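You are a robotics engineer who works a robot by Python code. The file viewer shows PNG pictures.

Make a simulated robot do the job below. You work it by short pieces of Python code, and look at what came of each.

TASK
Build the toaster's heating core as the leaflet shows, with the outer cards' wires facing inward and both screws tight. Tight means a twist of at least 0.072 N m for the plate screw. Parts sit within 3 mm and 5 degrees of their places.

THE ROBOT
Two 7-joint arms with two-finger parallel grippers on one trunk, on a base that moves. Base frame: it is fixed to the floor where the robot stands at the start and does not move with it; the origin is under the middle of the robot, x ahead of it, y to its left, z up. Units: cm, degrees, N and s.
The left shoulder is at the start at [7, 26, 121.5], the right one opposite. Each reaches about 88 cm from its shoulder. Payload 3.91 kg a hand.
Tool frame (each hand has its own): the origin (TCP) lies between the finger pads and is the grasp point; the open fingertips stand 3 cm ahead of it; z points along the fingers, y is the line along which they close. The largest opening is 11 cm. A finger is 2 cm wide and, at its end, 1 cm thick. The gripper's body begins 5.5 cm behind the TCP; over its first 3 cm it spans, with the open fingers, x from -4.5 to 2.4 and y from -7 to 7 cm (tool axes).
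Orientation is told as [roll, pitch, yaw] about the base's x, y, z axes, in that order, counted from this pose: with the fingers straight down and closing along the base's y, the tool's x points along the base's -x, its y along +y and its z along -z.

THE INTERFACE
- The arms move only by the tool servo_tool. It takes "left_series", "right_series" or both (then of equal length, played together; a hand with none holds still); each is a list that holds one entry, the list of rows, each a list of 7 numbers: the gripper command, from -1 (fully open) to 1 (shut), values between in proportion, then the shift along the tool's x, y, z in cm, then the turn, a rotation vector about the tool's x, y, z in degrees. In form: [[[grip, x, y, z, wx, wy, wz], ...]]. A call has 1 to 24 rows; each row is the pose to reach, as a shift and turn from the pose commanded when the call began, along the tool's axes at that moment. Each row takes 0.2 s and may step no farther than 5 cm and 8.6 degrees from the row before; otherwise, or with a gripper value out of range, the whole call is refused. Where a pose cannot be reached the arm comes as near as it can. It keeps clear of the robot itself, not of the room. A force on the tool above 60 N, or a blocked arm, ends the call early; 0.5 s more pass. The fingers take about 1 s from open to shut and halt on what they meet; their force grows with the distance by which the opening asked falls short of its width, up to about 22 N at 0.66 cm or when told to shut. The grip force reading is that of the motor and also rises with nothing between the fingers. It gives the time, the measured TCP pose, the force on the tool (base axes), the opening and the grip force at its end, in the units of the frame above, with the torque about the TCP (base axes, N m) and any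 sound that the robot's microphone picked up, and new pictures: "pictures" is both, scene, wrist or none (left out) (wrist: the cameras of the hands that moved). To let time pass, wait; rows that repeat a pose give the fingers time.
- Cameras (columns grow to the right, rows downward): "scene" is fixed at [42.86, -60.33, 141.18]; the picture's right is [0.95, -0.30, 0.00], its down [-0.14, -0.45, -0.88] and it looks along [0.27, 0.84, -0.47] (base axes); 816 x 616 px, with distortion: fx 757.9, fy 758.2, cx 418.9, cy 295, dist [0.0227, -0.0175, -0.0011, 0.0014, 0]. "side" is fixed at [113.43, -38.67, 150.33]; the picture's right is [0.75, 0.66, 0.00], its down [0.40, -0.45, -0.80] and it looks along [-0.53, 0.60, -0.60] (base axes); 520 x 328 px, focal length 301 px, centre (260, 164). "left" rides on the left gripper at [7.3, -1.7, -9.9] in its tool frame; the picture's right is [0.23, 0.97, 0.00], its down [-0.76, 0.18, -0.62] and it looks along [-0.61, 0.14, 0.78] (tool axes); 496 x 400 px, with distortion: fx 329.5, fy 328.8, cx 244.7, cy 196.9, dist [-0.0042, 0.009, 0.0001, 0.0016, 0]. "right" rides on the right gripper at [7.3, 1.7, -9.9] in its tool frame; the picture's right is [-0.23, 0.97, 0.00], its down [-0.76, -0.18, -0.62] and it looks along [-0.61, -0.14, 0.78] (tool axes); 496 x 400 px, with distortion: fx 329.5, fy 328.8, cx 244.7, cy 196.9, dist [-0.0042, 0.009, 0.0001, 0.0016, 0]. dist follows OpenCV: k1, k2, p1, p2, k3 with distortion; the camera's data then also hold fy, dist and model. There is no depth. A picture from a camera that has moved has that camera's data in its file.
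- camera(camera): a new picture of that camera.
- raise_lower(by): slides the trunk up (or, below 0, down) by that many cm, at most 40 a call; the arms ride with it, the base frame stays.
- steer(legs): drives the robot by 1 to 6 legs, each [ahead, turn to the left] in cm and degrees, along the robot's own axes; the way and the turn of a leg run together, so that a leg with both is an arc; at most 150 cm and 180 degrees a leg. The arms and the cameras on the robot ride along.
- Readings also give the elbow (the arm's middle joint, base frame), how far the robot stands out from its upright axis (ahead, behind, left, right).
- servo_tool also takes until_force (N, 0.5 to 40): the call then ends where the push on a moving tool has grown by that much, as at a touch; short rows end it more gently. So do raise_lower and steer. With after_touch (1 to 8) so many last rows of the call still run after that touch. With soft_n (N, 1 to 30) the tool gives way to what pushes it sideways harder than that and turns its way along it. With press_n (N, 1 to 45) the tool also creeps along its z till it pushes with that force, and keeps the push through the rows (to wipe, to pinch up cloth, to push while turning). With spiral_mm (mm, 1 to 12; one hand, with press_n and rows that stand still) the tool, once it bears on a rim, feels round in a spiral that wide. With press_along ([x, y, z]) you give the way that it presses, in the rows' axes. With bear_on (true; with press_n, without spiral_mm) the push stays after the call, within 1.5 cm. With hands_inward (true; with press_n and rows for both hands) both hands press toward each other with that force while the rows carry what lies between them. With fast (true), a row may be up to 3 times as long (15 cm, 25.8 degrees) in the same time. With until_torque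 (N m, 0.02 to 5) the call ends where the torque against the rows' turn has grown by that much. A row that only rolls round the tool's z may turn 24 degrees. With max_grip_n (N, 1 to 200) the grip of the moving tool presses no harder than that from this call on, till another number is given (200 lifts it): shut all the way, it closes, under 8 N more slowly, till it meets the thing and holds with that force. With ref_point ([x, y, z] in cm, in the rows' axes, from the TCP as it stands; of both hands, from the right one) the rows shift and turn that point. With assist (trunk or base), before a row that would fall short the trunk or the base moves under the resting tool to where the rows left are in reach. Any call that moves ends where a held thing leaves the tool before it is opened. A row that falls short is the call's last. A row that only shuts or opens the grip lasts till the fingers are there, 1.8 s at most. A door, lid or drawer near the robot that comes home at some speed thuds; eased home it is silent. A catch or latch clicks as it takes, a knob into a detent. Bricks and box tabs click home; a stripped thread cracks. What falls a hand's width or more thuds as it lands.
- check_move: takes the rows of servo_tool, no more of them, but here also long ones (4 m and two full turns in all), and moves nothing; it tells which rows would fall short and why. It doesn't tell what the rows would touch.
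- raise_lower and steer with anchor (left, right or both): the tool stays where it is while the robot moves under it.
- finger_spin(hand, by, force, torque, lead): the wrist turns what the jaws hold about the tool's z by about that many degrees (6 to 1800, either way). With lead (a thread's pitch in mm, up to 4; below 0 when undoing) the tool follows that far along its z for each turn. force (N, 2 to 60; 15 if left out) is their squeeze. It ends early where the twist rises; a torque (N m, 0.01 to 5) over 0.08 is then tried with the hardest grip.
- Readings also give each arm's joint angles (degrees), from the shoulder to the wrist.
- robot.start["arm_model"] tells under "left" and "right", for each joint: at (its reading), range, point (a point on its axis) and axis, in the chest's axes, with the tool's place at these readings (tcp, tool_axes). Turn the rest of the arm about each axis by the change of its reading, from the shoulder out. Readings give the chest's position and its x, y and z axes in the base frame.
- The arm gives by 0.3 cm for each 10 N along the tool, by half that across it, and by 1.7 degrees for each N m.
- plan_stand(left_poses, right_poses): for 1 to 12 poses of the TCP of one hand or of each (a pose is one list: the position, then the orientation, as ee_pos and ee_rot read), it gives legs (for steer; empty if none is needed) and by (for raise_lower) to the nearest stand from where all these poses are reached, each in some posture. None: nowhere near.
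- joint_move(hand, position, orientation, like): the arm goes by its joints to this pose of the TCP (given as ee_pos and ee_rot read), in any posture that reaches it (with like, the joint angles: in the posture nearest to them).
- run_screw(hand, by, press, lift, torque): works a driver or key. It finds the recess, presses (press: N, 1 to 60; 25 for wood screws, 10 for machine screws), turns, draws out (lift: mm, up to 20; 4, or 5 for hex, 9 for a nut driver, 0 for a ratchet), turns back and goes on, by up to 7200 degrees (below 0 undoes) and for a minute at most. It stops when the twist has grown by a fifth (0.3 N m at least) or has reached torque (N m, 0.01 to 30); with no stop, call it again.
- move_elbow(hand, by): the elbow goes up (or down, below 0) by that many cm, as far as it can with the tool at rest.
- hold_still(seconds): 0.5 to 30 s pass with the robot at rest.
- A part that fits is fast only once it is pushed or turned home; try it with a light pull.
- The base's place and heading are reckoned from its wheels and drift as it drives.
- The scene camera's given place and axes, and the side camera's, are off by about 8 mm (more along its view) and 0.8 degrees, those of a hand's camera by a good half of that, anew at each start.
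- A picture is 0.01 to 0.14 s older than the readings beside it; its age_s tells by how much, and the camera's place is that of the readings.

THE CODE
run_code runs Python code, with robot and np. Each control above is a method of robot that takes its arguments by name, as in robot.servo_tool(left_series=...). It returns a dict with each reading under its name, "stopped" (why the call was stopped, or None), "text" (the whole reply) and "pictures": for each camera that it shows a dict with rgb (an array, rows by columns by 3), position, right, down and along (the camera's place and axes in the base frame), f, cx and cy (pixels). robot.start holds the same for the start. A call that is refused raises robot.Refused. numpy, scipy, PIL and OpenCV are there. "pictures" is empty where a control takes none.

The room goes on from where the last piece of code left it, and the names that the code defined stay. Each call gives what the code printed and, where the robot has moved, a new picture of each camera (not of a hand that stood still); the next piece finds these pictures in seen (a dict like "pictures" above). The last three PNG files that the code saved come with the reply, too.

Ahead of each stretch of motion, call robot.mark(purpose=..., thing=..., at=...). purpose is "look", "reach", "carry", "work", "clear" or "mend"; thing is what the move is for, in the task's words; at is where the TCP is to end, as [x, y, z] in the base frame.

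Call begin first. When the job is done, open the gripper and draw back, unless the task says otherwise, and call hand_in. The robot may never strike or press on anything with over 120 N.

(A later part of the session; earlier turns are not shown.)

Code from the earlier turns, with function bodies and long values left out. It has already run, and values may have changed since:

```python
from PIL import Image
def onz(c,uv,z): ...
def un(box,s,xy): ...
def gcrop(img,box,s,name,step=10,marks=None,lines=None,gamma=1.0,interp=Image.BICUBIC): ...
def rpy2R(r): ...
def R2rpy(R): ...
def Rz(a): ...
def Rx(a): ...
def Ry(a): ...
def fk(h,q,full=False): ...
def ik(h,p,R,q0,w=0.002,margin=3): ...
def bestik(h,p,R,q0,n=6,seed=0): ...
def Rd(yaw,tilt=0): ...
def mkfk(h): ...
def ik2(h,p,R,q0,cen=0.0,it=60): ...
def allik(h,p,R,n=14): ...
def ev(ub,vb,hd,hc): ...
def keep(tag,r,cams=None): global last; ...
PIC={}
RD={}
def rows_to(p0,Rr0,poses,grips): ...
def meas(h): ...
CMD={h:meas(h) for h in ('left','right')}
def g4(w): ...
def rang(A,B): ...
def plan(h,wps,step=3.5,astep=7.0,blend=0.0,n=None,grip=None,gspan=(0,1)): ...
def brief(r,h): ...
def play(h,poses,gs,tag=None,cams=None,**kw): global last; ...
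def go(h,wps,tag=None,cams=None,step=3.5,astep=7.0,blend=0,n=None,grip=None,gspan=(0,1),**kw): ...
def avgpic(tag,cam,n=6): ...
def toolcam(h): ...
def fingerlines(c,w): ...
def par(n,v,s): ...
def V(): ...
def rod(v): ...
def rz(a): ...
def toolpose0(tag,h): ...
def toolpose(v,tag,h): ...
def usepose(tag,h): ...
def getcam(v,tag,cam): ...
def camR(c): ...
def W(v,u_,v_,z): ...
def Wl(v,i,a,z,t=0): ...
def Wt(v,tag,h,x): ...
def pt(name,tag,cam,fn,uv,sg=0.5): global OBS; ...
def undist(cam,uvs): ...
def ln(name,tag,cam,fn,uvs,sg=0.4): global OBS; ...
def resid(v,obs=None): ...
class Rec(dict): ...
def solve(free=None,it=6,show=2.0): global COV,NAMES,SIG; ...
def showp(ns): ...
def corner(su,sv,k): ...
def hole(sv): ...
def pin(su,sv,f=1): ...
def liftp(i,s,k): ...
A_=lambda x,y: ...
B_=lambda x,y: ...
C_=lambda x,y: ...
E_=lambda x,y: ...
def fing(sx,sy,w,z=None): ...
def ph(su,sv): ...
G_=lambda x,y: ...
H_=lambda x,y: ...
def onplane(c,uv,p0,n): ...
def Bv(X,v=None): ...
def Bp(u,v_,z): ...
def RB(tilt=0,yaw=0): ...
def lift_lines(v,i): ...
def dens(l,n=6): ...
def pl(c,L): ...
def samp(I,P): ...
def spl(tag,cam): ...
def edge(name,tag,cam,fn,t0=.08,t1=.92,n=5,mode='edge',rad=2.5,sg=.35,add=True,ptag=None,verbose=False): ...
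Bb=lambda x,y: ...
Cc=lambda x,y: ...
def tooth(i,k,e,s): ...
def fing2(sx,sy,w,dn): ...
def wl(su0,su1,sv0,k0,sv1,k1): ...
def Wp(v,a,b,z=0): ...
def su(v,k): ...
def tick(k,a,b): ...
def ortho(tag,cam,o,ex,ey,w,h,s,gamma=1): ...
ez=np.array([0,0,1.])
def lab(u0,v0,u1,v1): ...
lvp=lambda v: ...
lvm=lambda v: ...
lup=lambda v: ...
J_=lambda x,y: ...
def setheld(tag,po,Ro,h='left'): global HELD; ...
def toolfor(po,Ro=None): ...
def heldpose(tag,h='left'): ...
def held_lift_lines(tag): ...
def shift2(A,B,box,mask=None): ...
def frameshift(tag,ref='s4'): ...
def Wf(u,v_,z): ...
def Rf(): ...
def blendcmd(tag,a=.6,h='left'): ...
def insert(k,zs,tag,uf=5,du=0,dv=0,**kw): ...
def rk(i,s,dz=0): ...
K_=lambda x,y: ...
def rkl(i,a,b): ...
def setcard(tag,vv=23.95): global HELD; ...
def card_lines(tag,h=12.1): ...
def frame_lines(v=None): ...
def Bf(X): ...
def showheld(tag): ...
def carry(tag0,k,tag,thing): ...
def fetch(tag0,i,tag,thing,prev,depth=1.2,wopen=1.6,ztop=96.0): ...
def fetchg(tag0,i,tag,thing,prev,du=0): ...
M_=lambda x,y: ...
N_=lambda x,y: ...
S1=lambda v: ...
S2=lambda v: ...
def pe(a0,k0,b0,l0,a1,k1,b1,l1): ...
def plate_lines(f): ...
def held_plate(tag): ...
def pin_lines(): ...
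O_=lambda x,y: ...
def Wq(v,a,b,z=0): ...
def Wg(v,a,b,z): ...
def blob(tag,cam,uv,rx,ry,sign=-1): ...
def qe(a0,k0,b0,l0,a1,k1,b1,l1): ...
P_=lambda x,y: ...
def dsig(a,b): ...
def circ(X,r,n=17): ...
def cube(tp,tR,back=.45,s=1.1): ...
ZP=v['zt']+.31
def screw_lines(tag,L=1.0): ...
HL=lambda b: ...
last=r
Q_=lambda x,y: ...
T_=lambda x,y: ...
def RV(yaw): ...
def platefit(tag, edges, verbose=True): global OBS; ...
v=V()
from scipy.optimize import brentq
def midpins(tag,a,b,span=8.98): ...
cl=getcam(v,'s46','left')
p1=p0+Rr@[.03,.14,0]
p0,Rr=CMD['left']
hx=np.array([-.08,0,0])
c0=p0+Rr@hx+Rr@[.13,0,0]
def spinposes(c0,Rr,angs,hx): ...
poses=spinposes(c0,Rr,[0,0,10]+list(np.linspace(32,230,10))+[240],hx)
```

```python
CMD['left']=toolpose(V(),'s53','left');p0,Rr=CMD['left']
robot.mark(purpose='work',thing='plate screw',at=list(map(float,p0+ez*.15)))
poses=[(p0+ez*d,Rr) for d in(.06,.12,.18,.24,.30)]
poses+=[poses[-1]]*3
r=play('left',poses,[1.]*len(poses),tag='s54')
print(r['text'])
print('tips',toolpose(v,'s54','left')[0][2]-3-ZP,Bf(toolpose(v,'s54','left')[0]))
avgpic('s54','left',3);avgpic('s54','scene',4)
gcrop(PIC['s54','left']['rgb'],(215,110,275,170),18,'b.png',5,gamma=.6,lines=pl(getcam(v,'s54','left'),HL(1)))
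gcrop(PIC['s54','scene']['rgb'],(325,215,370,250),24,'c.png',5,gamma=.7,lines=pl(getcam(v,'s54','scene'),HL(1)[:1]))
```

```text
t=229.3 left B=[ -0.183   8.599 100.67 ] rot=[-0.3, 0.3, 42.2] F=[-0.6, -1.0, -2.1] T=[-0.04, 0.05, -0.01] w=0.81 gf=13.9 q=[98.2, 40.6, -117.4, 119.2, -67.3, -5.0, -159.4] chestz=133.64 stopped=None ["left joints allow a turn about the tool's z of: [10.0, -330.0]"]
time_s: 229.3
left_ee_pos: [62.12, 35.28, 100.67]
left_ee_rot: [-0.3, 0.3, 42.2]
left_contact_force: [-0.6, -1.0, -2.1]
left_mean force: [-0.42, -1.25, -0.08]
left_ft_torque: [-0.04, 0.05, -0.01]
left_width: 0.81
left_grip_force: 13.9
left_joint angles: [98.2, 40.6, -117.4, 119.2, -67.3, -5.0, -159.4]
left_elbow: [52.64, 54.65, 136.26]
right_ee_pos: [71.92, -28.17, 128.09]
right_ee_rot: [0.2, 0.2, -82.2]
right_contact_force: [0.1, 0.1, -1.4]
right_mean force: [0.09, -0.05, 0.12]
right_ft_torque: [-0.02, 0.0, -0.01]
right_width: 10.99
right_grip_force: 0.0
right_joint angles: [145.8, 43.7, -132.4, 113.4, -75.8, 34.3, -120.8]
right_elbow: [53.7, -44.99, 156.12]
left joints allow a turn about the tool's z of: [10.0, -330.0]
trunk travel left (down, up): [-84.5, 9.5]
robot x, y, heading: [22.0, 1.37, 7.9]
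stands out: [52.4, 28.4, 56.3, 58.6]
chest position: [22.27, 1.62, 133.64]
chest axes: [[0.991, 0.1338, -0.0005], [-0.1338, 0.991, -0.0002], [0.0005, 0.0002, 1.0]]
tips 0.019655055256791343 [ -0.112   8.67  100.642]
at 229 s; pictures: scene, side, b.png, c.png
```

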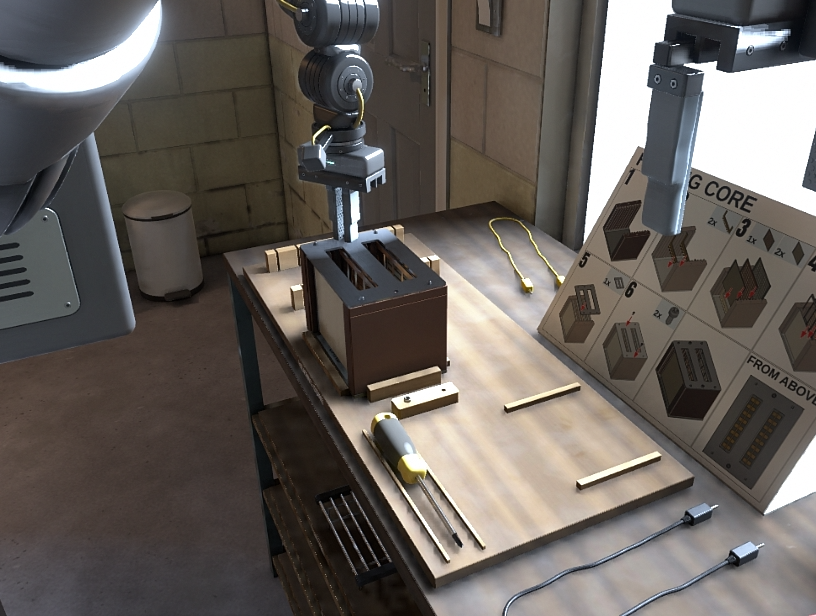

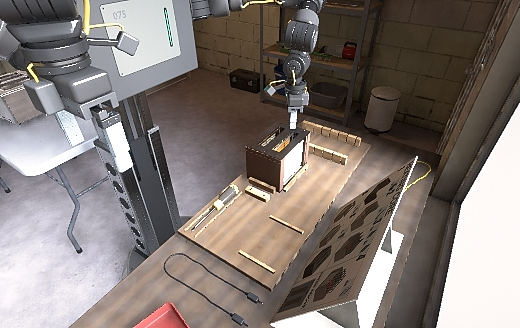

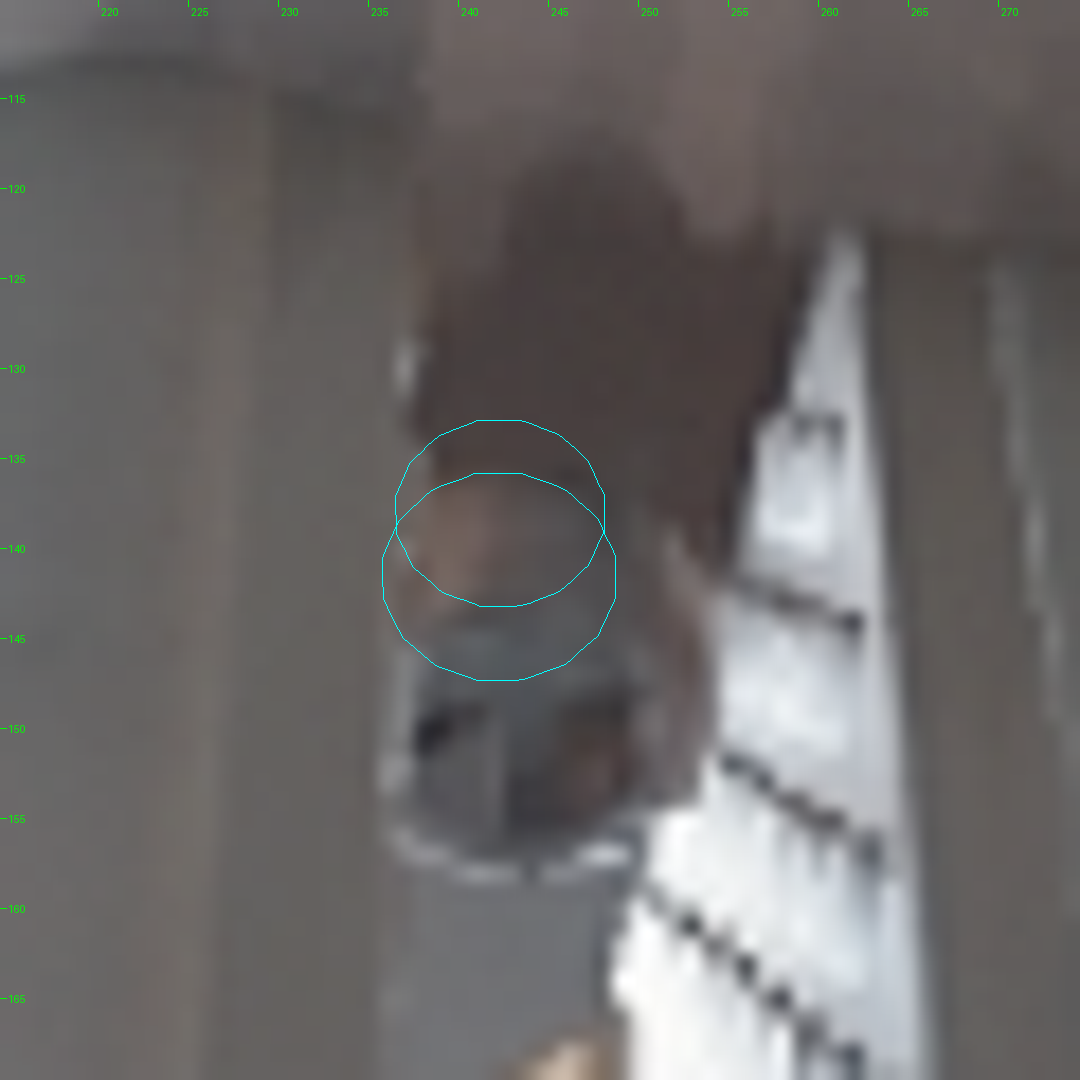

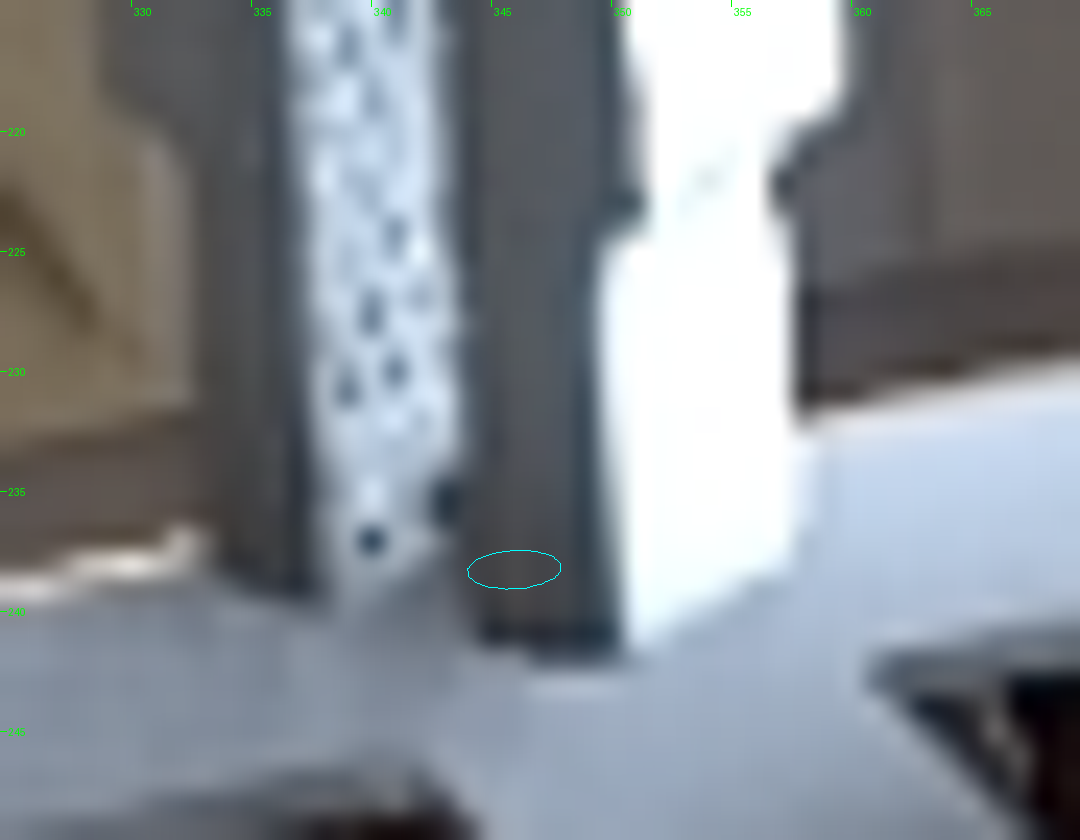

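```python
p0,Rr=CMD['left']
poses=[(p0+ez*d,Rr) for d in(.05,.10,.15,.20)]
poses+=[poses[-1]]*4
r=play('left',poses,[1.]*len(poses),tag='s55')
print(r.get('left_mean force'))
print('tips',toolpose(v,'s55','left')[0][2]-3-ZP,Bf(toolpose(v,'s55','left')[0]))
avgpic('s55','left',3);avgpic('s55','scene',4)
gcrop(PIC['s55','left']['rgb'],(215,110,275,170),18,'b.png',5,gamma=.6)
gcrop(PIC['s55','scene']['rgb'],(325,215,370,250),24,'c.png',5,gamma=.7)
for box in[(300,130,385,200),(342,296,372,330),(298,241,324,275)]: print(box,shift2(PIC['s54','scene']['rgb'],PIC['s55','scene']['rgb'],box))
print(shift2(PIC['s54','left']['rgb'],PIC['s55','left']['rgb'],(320,50,355,90)))
```

```text
t=231.0 left B=[ -0.049   8.621 100.72 ] rot=[-0.4, 0.3, 42.2] F=[-1.1, -0.9, -3.0] T=[-0.01, 0.0, -0.02] w=0.81 gf=13.1 q=[98.5, 40.6, -117.3, 119.4, -67.5, -4.7, -159.3] chestz=133.65 stopped=None ["left joints allow a turn about the tool's z of: [10.0, -330.0]"]
[-0.35, -1.1, -3.25]
tips 0.17571536454177306 [ -0.05    8.699 100.799]
(300, 130, 385, 200) (array([ 0.214, -1.818]), 0.9953018752965671)
(342, 296, 372, 330) (array([-0.127, -0.185]), 0.9903571313192993)
(298, 241, 324, 275) (array([ 0.422, -0.58 ]), 0.9551542968058466)
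(array([ 0.047, -0.251]), 0.9279100023454703)
at 231 s; pictures: scene, side, b.png, c.png
```

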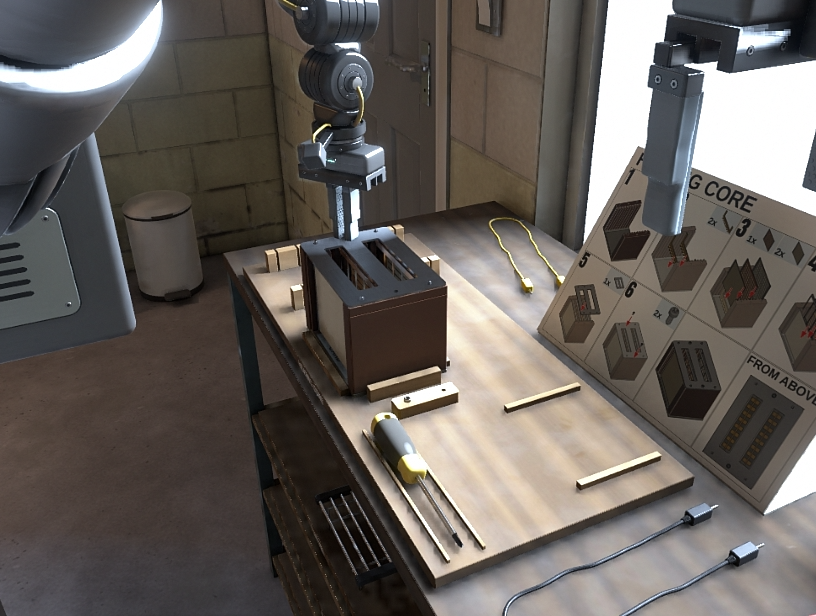

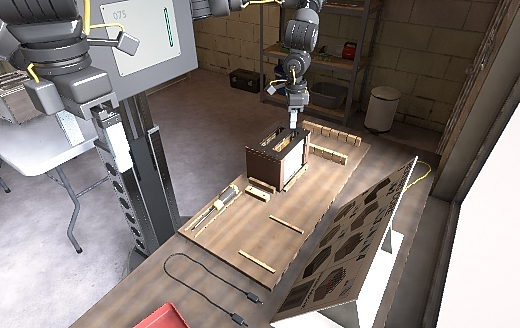

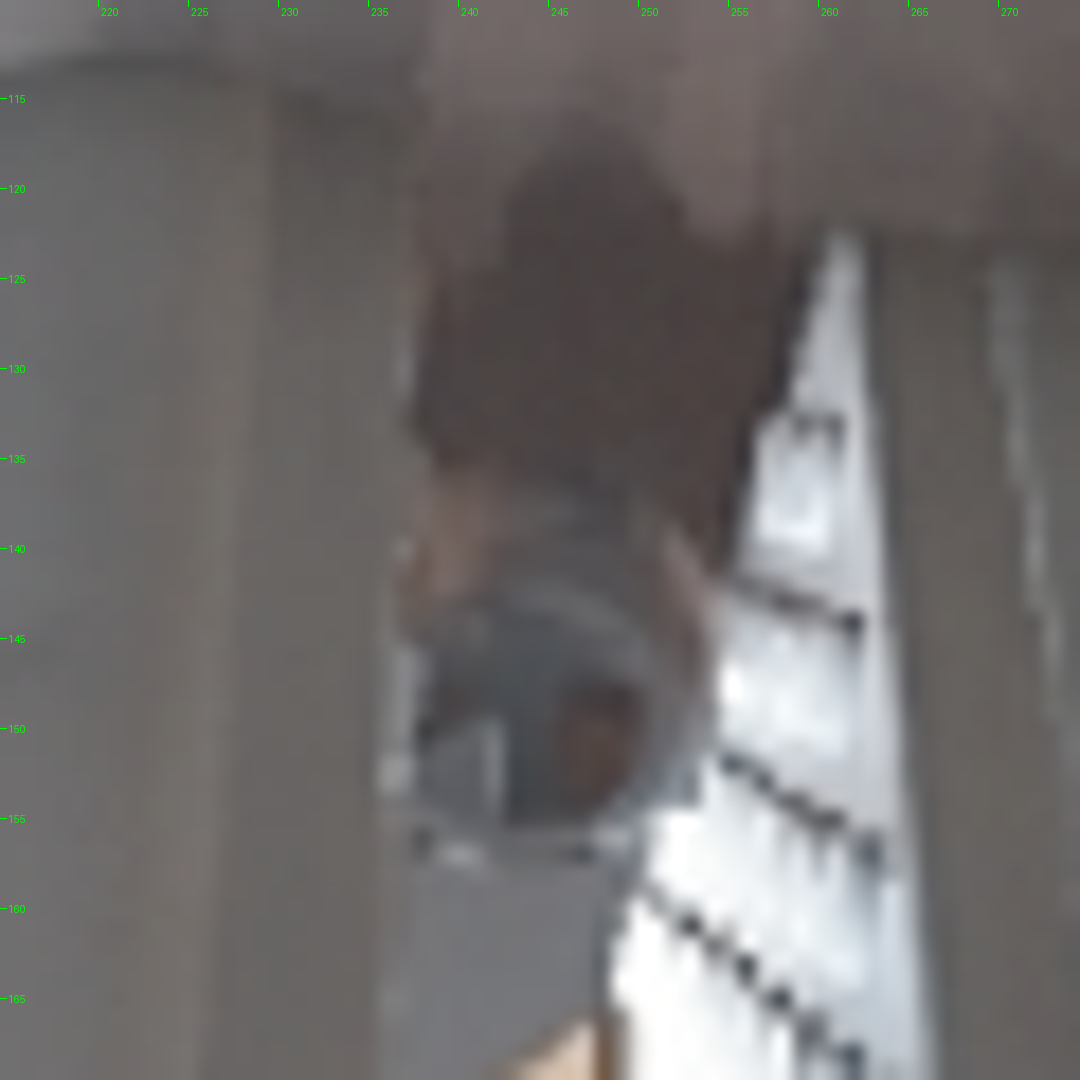

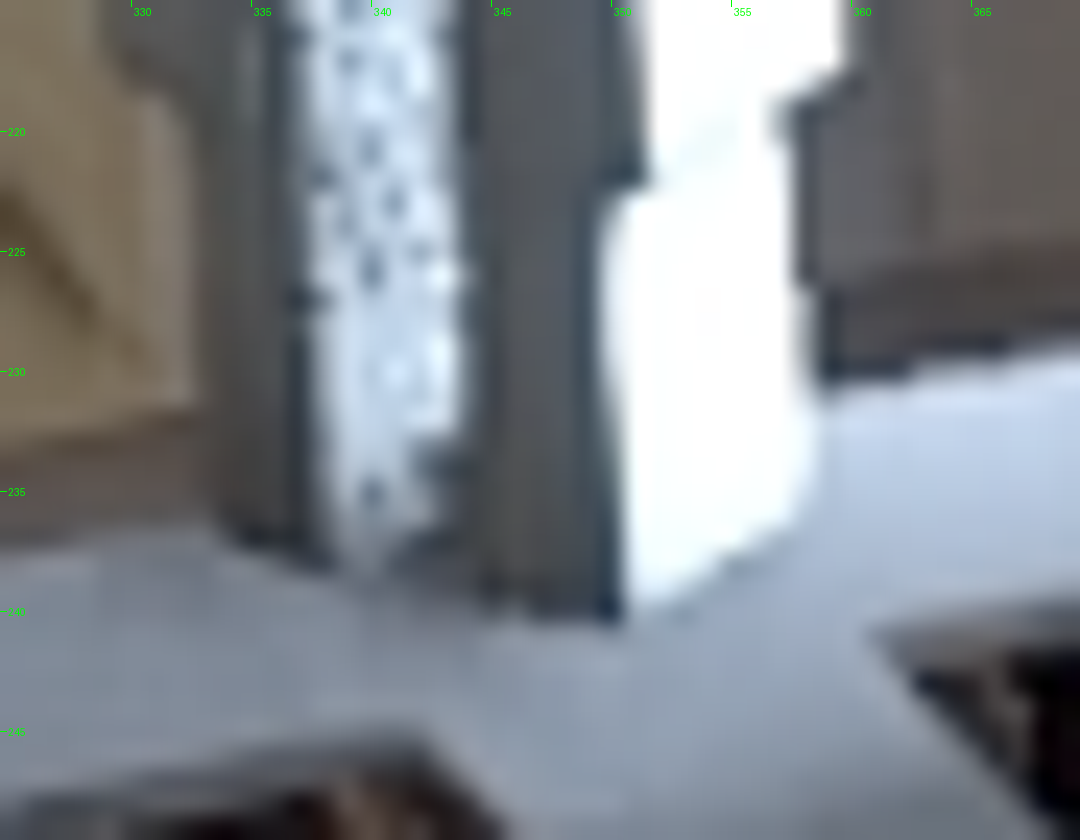

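```python
a=gcrop(PIC['s54','scene']['rgb'],(290,230,365,400),7,'a.png',10,gamma=.55);b=gcrop(PIC['s55','scene']['rgb'],(290,230,365,400),7,'a.png',10,gamma=.55)
Image.fromarray(np.concatenate([np.array(a),np.array(b)],1)).save('a.png')
a=gcrop(PIC['s54','side']['rgb'],(270,115,320,195),12,'b.png',10);b=gcrop(PIC['s55','side']['rgb'],(270,115,320,195),12,'b.png',10)
Image.fromarray(np.concatenate([np.array(a),np.array(b)],1)).save('b.png')
for box in[(304,318,320,340),(300,256,316,275),(420,282,450,300),(345,375,365,400),(436,350,452,375)]: print(box,shift2(PIC['s54','scene']['rgb'],PIC['s55','scene']['rgb'],box))
```

```text
(304, 318, 320, 340) (array([-0.007, -0.483]), 0.9943059976767541)
(300, 256, 316, 275) (array([-0.064, -2.647]), 0.9668616622939489)
(420, 282, 450, 300) (array([-0.064, -0.038]), 0.9989642234662702)
(345, 375, 365, 400) (array([-0.469, -0.511]), 0.96617823008224)
(436, 350, 452, 375) (array([-0.278, -0.143]), 0.9947184363730319)
at 231 s; pictures: a.png, b.png
```

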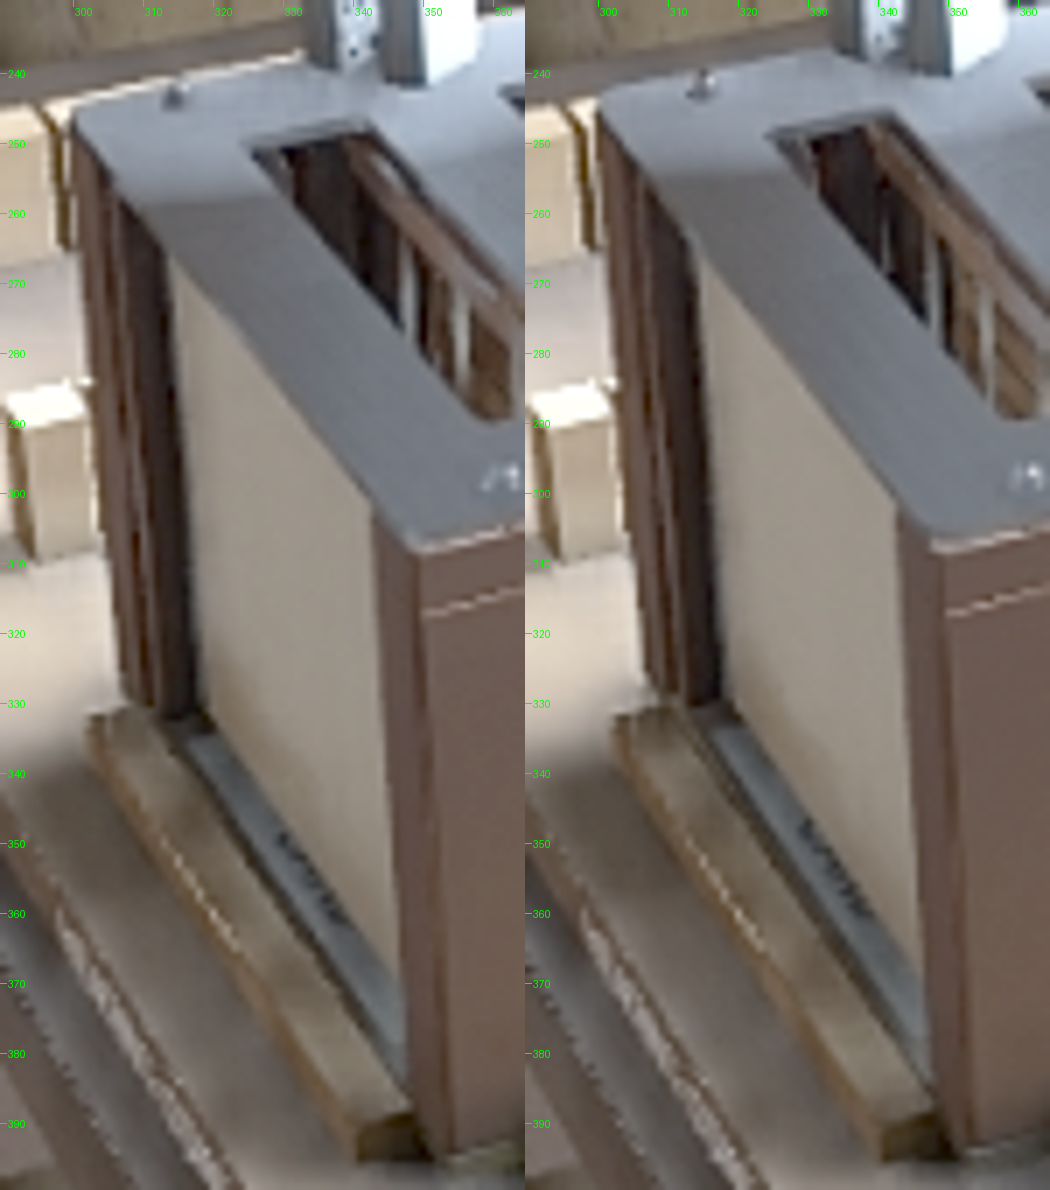

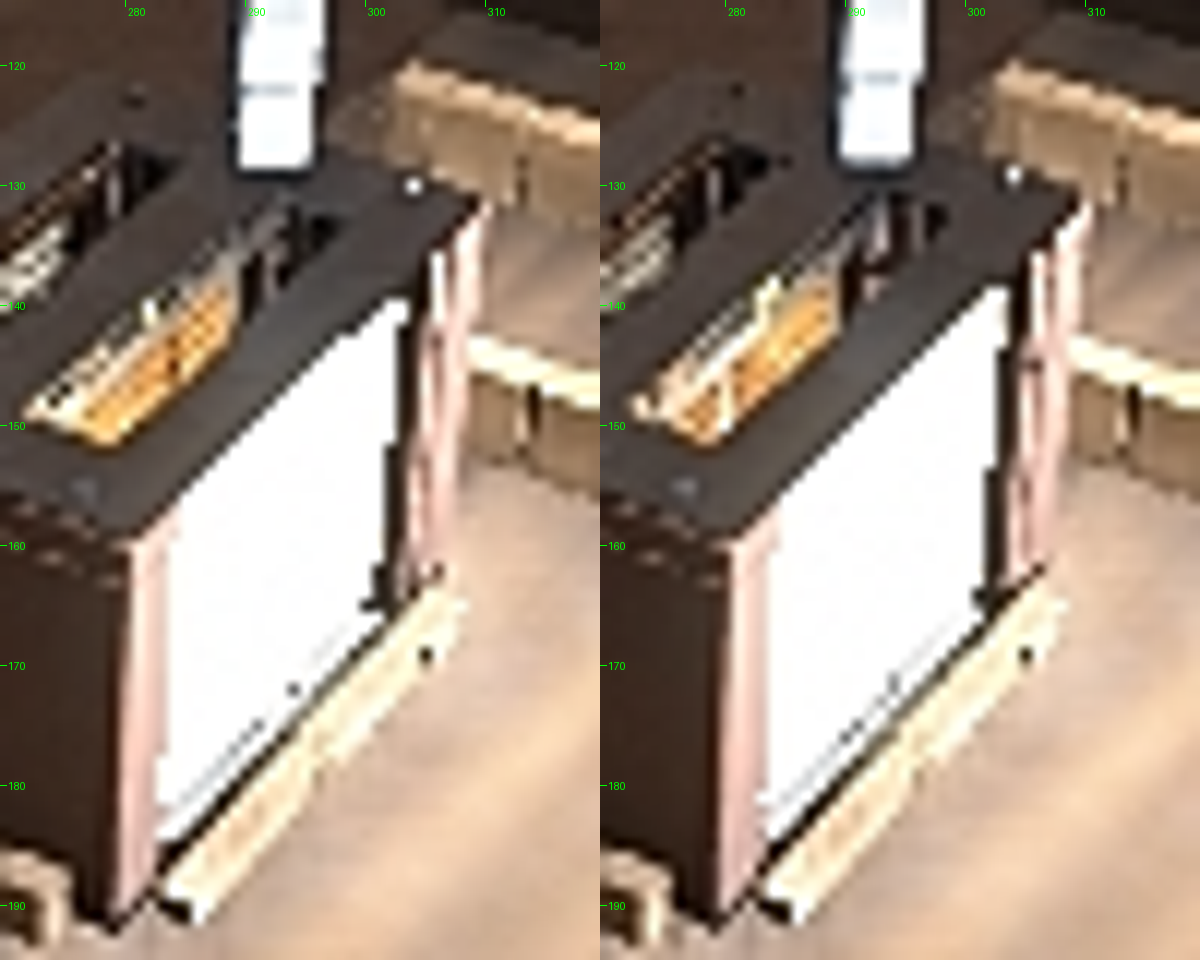

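```python
p0,Rr=CMD['left']
robot.mark(purpose='clear',thing='plate screw',at=list(map(float,p0+ez*2)))
r=play('left',[(p0-ez*.12,Rr),(p0-ez*.24,Rr),(p0-ez*.24,Rr),(p0-ez*.24,Rr),(p0+ez*.6,Rr),(p0+ez*1.8,Rr)],[1,1,1,g4(2.0),g4(2.0),g4(2.0)],tag='s56')
avgpic('s56','left',2);avgpic('s56','scene',3)
v=V();blendcmd('s56',1.)
Rg=RB(1.5);hd=W(v,v['s1u'],v['s1v'],85.45);pg=hd-Rg[:,2]*3
robot.mark(purpose='reach',thing='second plate screw',at=list(map(float,pg)))
a=W(v,-.4,2,104.5);b=W(v,-1,-6,104.5);c=np.r_[pg[:2],103.5]
poses,gs=plan('left',[(a,RV(42.2+75)),(b,RV(42.2+160)),(c,Rg),(pg+ez*1.5,Rg)],step=2.8,astep=17,blend=1.0,grip=g4(1.7))
print(len(poses),np.array([np.r_[Bv(p),R2rpy(R)[2]] for p,R in poses]).round(0).tolist())
chk=robot.check_move(left_series=[rows_to(*CMD['left'],poses,gs)]);print(chk['text'])
gcrop(PIC['s56','left']['rgb'],(215,95,275,155),18,'b.png',5,gamma=.6,lines=pl(getcam(v,'s56','left'),HL(1)[:1]))
gcrop(PIC['s56','scene']['rgb'],(325,215,370,250),24,'c.png',5,gamma=.7,lines=pl(getcam(v,'s56','scene'),HL(1)[:1]))
```

```text
t=233.6 left B=[ -0.311   8.626 102.76 ] rot=[0.0, -0.2, 42.2] F=[0.1, 0.1, -0.6] T=[0.04, -0.05, 0.0] w=2.0 gf=0.0 q=[100.8, 41.0, -116.4, 121.2, -69.4, -3.0, -157.7] chestz=133.65 stopped=None ["left joints allow a turn about the tool's z of: [10.0, -330.0]"]
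24 [[-0.0, 9.0, 103.0, 44.0], [-0.0, 8.0, 103.0, 49.0], [-0.0, 7.0, 103.0, 58.0], [-0.0, 6.0, 103.0, 70.0], [-0.0, 5.0, 104.0, 85.0], [-0.0, 3.0, 104.0, 102.0], [-0.0, 2.0, 104.0, 118.0], [-1.0, 0.0, 104.0, 135.0], [-1.0, -1.0, 104.0, 151.0], [-1.0, -3.0, 104.0, 168.0], [-1.0, -4.0, 104.0, -175.0], [-1.0, -6.0, 104.0, -159.0], [-1.0, -8.0, 104.0, -142.0], [-1.0, -10.0, 104.0, -126.0], [-1.0, -12.0, 104.0, -109.0], [-1.0, -13.0, 103.0, -93.0], [-1.0, -14.0, 102.0, -82.0], [-2.0, -15.0, 100.0, -82.0], [-2.0, -15.0, 97.0, -82.0], [-2.0, -15.0, 94.0, -82.0], [-2.0, -15.0, 93.0, -82.0], [-2.0, -15.0, 91.0, -82.0], [-2.0, -15.0, 90.0, -82.0], [-2.0, -15.0, 90.0, -82.0]]
left hand would fall short: row 14, 15, 16, 17, 18, 19, 20, 21, 22, 23, 24 (row 14: joint 3, 7 at its end (1 is at the shoulder); short by 0.6 cm and 122.0 degrees; another posture of the arm reaches the last pose; with assist the robot looks for a place from which the rows are in reach)
at 234 s; pictures: scene, left, side, b.png, c.png
```

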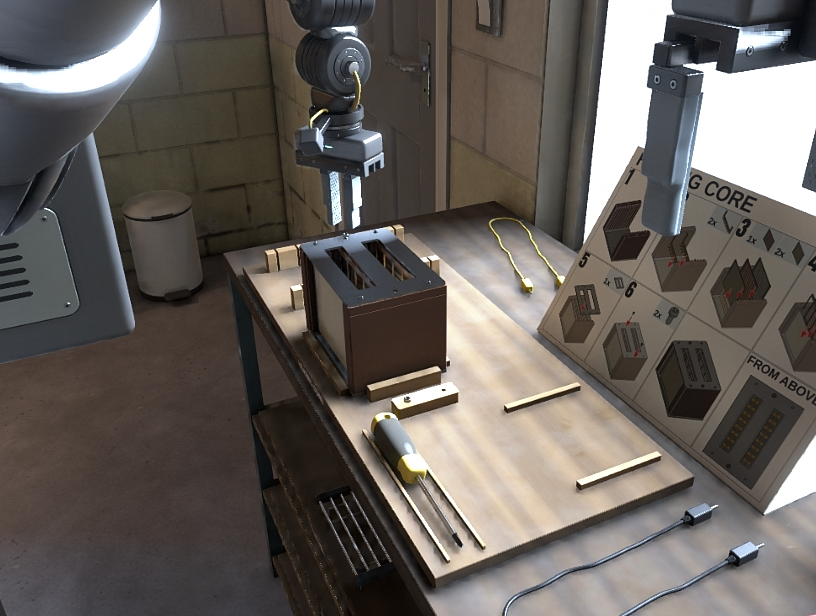

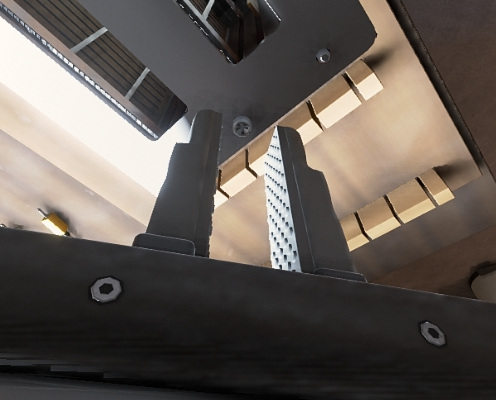

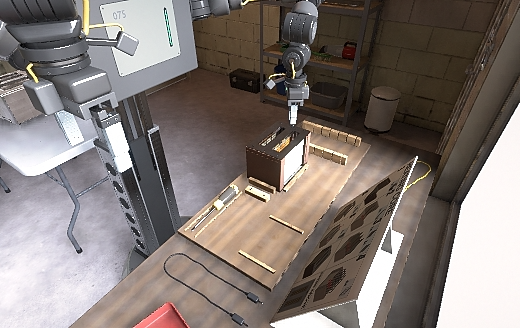

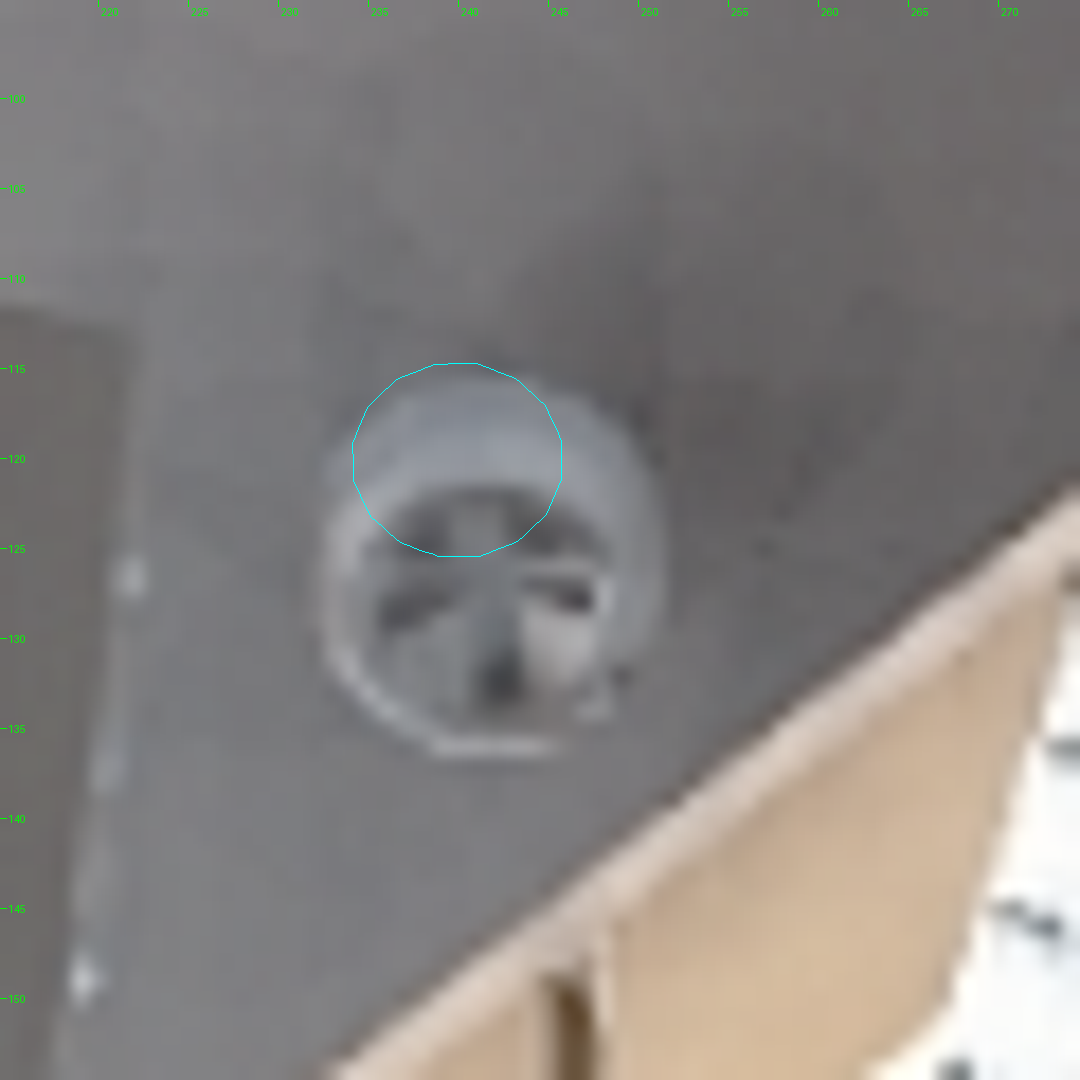

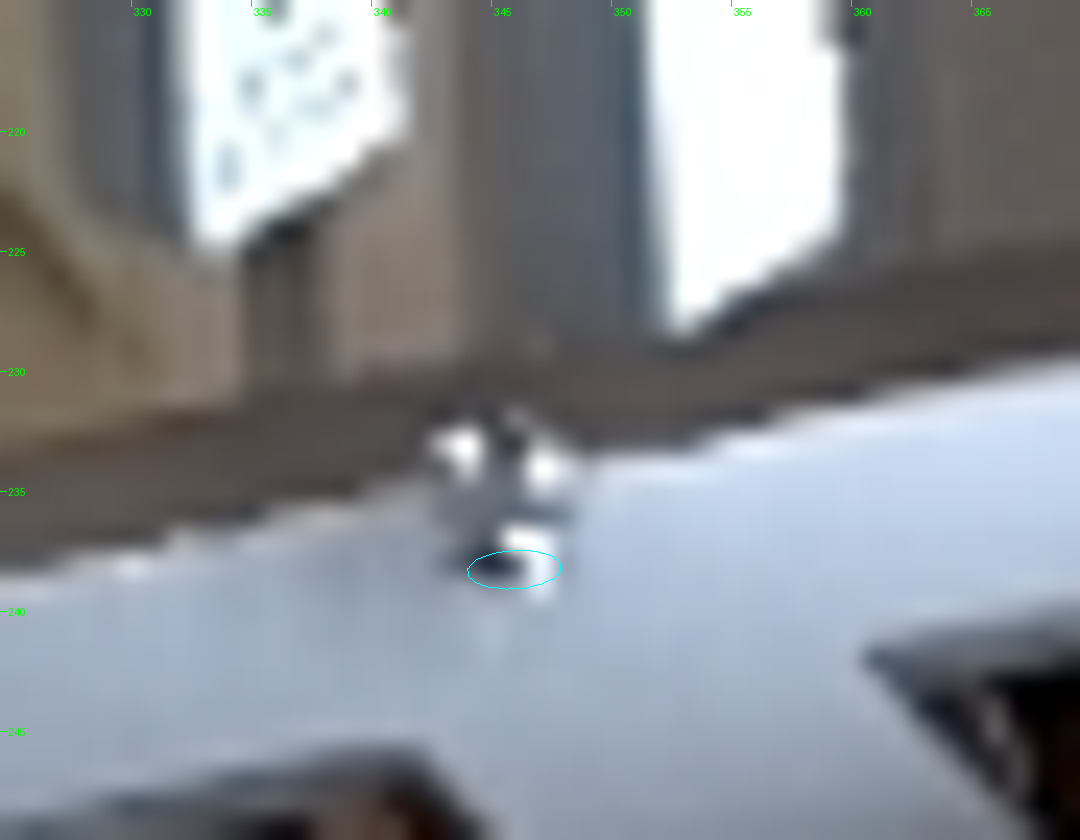

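```python
import inspect
print(pg, R2rpy(Rg))
for p,g in zip(poses,gs):
    print(np.round(Bv(p[0]),2) if True else '', np.round(R2rpy(p[1]),1), round(g,3))
```

```text
[63.889 12.147 88.449] [  0.      1.5   -82.354]
[ -0.27   8.52 102.72] [-0.  -0.2 43.9] 0.639
[ -0.28   8.06 102.85] [-0.  -0.2 49.1] 0.641
[ -0.29   7.29 103.06] [-0.  -0.1 57.7] 0.643
[ -0.31   6.22 103.35] [-0.  -0.1 69.8] 0.645
[ -0.34   4.84 103.72] [-0.  -0.1 85.2] 0.648
[ -0.37   3.37 104.12] [ -0.   -0.  101.8] 0.65
[ -0.43   1.87 104.4 ] [  0.    0.  118.3] 0.652
[ -0.52   0.34 104.5 ] [  0.    0.  134.9] 0.655
[ -0.64  -1.22 104.5 ] [  0.    0.  151.4] 0.657
[ -0.76  -2.78 104.5 ] [  0.   0. 168.] 0.659
[ -0.88  -4.34 104.5 ] [   0.     0.  -175.5] 0.661
[ -0.99  -5.98 104.44] [   0.     0.  -158.9] 0.664
[ -1.1   -7.75 104.29] [  -0.2    0.3 -142.4] 0.666
[ -1.22  -9.63 104.08] [  -0.3    0.6 -125.8] 0.668
[ -1.33 -11.51 103.86] [  -0.2    1.  -109.3] 0.67
[ -1.43 -13.27 103.49] [ -0.1   1.3 -92.7] 0.673
[ -1.49 -14.31 102.15] [ -0.    1.5 -82.4] 0.675
[ -1.51 -14.56  99.76] [ -0.    1.5 -82.4] 0.677
[ -1.51 -14.56  97.04] [ -0.    1.5 -82.4] 0.68
[ -1.51 -14.56  94.49] [ -0.    1.5 -82.4] 0.682
[ -1.51 -14.56  92.5 ] [ -0.    1.5 -82.4] 0.684
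[ -1.51 -14.56  91.08] [ -0.    1.5 -82.4] 0.686
[ -1.51 -14.56  90.23] [ -0.    1.5 -82.4] 0.689
[ -1.51 -14.56  89.95] [ -0.    1.5 -82.4] 0.691
at 234 s; pictures: none, as the robot has not moved
```

```python
for c in ['scene','side','left']:
    r=robot.camera(camera=c); PIC['s57',c]=r['pictures'][c]
RD['s57']=RD['s56']
Image.fromarray(PIC['s57','scene']['rgb']).resize((1224,924),Image.BICUBIC).save('a.png')
Image.fromarray(PIC['s57','side']['rgb']).resize((1040,656),Image.BICUBIC).save('b.png')
Image.fromarray(PIC['s57','left']['rgb']).resize((992,800),Image.BICUBIC).save('c.png')
print(last['text'])
print(sorted(set(k for k in PIC)))
```

```text
time_s: 233.6
left_ee_pos: [61.99, 35.29, 102.76]
left_ee_rot: [0.0, -0.2, 42.2]
left_contact_force: [0.1, 0.1, -0.6]
left_ft_torque: [0.04, -0.05, 0.0]
left_width: 2.0
left_grip_force: 0.0
left_joint angles: [100.8, 41.0, -116.4, 121.2, -69.4, -3.0, -157.7]
left_elbow: [52.2, 54.97, 137.93]
right_ee_pos: [71.89, -28.19, 128.08]
right_ee_rot: [0.2, 0.2, -82.2]
right_contact_force: [0.0, -0.5, 0.9]
right_ft_torque: [0.02, 0.01, -0.01]
right_width: 10.99
right_grip_force: 0.1
right_joint angles: [145.8, 43.7, -132.4, 113.4, -75.8, 34.3, -120.8]
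right_elbow: [53.7, -44.99, 156.12]
left joints allow a turn about the tool's z of: [10.0, -330.0]
trunk travel left (down, up): [-84.5, 9.5]
robot x, y, heading: [22.0, 1.37, 7.9]
stands out: [52.3, 28.4, 56.4, 58.6]
chest position: [22.25, 1.6, 133.65]
chest axes: [[0.991, 0.1337, -0.0003], [-0.1337, 0.991, 0.0], [0.0003, 0.0001, 1.0]]
[('s0', 'left'), ('s0', 'right'), ('s0', 'scene'), ('s0', 'side'), ('s1', 'left'), ('s1', 'right'), ('s1', 'scene'), ('s1', 'side'), ('s10', 'left'), ('s11', 'left'), ('s11', 'scene'), ('s11', 'side'), ('s12', 'left'), ('s12', 'scene'), ('s12', 'side'), ('s13', 'left'), ('s13', 'scene'), ('s13', 'side'), ('s14', 'left'), ('s15', 'left'), ('s15', 'scene'), ('s15', 'side'), ('s16', 'left'), ('s16', 'scene'), ('s16', 'side'), ('s17', 'left'), ('s17', 'scene'), ('s17', 'side'), ('s18', 'left'), ('s18', 'scene'), ('s18', 'side'), ('s19', 'left'), ('s19', 'scene'), ('s19', 'side'), ('s2', 'left'), ('s2', 'right'), ('s2', 'scene'), ('s2', 'side'), ('s20', 'left'), ('s20', 'scene'), ('s20', 'side'), ('s21', 'left'), ('s21', 'scene'), ('s21', 'side'), ('s22', 'left'), ('s22', 'scene'), ('s22', 'side'), ('s23', 'left'), ('s23', 'scene'), ('s23', 'side'), ('s24', 'left'), ('s24', 'scene'), ('s24', 'side'), ('s25', 'left'), ('s25', 'scene'), ('s25', 'side'), ('s26', 'left'), ('s26', 'scene'), ('s26', 'side'), ('s27', 'left'), ('s27', 'scene'), ('s27', 'side'), ('s28', 'left'), ('s28', 'scene'), ('s28', 'side'), ('s28c', 'left'), ('s28c', 'scene'), ('s29', 'left'), ('s29', 'scene'), ('s29', 'side'), ('s3', 'right'), ('s3', 'scene'), ('s3', 'side'), ('s30', 'left'), ('s30', 'scene'), ('s30', 'side'), ('s31', 'left'), ('s31', 'scene'), ('s31', 'side'), ('s31c', 'left'), ('s31c', 'scene'), ('s32', 'left'), ('s32', 'scene'), ('s32', 'side'), ('s33', 'left'),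 ('s33', 'scene'), ('s33', 'side'), ('s34', 'left'), ('s34', 'scene'), ('s34', 'side'), ('s34c', 'left'), ('s34c', 'scene'), ('s35', 'left'), ('s35', 'scene'), ('s35', 'side'), ('s36', 'left'), ('s36', 'scene'), ('s36', 'side'), ('s37', 'left'), ('s37', 'scene'), ('s38', 'left'), ('s38', 'scene'), ('s38', 'side'), ('s39', 'left'), ('s39', 'scene'), ('s39', 'side'), ('s4', 'left'), ('s4', 'scene'), ('s4', 'side'), ('s40', 'left'), ('s40', 'scene'), ('s40', 'side'), ('s41', 'left'), ('s41', 'scene'), ('s41', 'side'), ('s42', 'left'), ('s42', 'scene'), ('s43', 'left'), ('s43', 'scene'), ('s43', 'side'), ('s44', 'scene'), ('s45', 'left'), ('s45', 'scene'), ('s45', 'side'), ('s46', 'left'), ('s46', 'scene'), ('s46', 'side'), ('s47', 'left'), ('s47', 'scene'), ('s47', 'side'), ('s48', 'left'), ('s48', 'scene'), ('s48', 'side'), ('s49', 'left'), ('s49', 'scene'), ('s49', 'side'), ('s5', 'left'), ('s5', 'scene'), ('s5', 'side'), ('s50', 'left'), ('s50', 'scene'), ('s50', 'side'), ('s51', 'left'), ('s51', 'scene'), ('s51', 'side'), ('s52', 'left'), ('s52', 'scene'), ('s52', 'side'), ('s53', 'left'), ('s53', 'scene'), ('s53', 'side'), ('s54', 'left'), ('s54', 'scene'), ('s54', 'side'), ('s55', 'left'), ('s55', 'scene'), ('s55', 'side'), ('s56', 'left'), ('s56', 'scene'), ('s56', 'side'), ('s57', 'left'), ('s57', 'scene'), ('s57', 'side'), ('s6', 'left'), ('s6', 'scene'), ('s6', 'side'), ('s7', 'left'), ('s7', 'scene'), ('s7', 'side'), ('s8', 'left'), ('s8', 'scene'), ('s8', 'side'), ('s9', 'left'), ('s9', 'scene'), ('s9', 'side')]
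at 234 s; pictures: a.png, b.png, c.png
```

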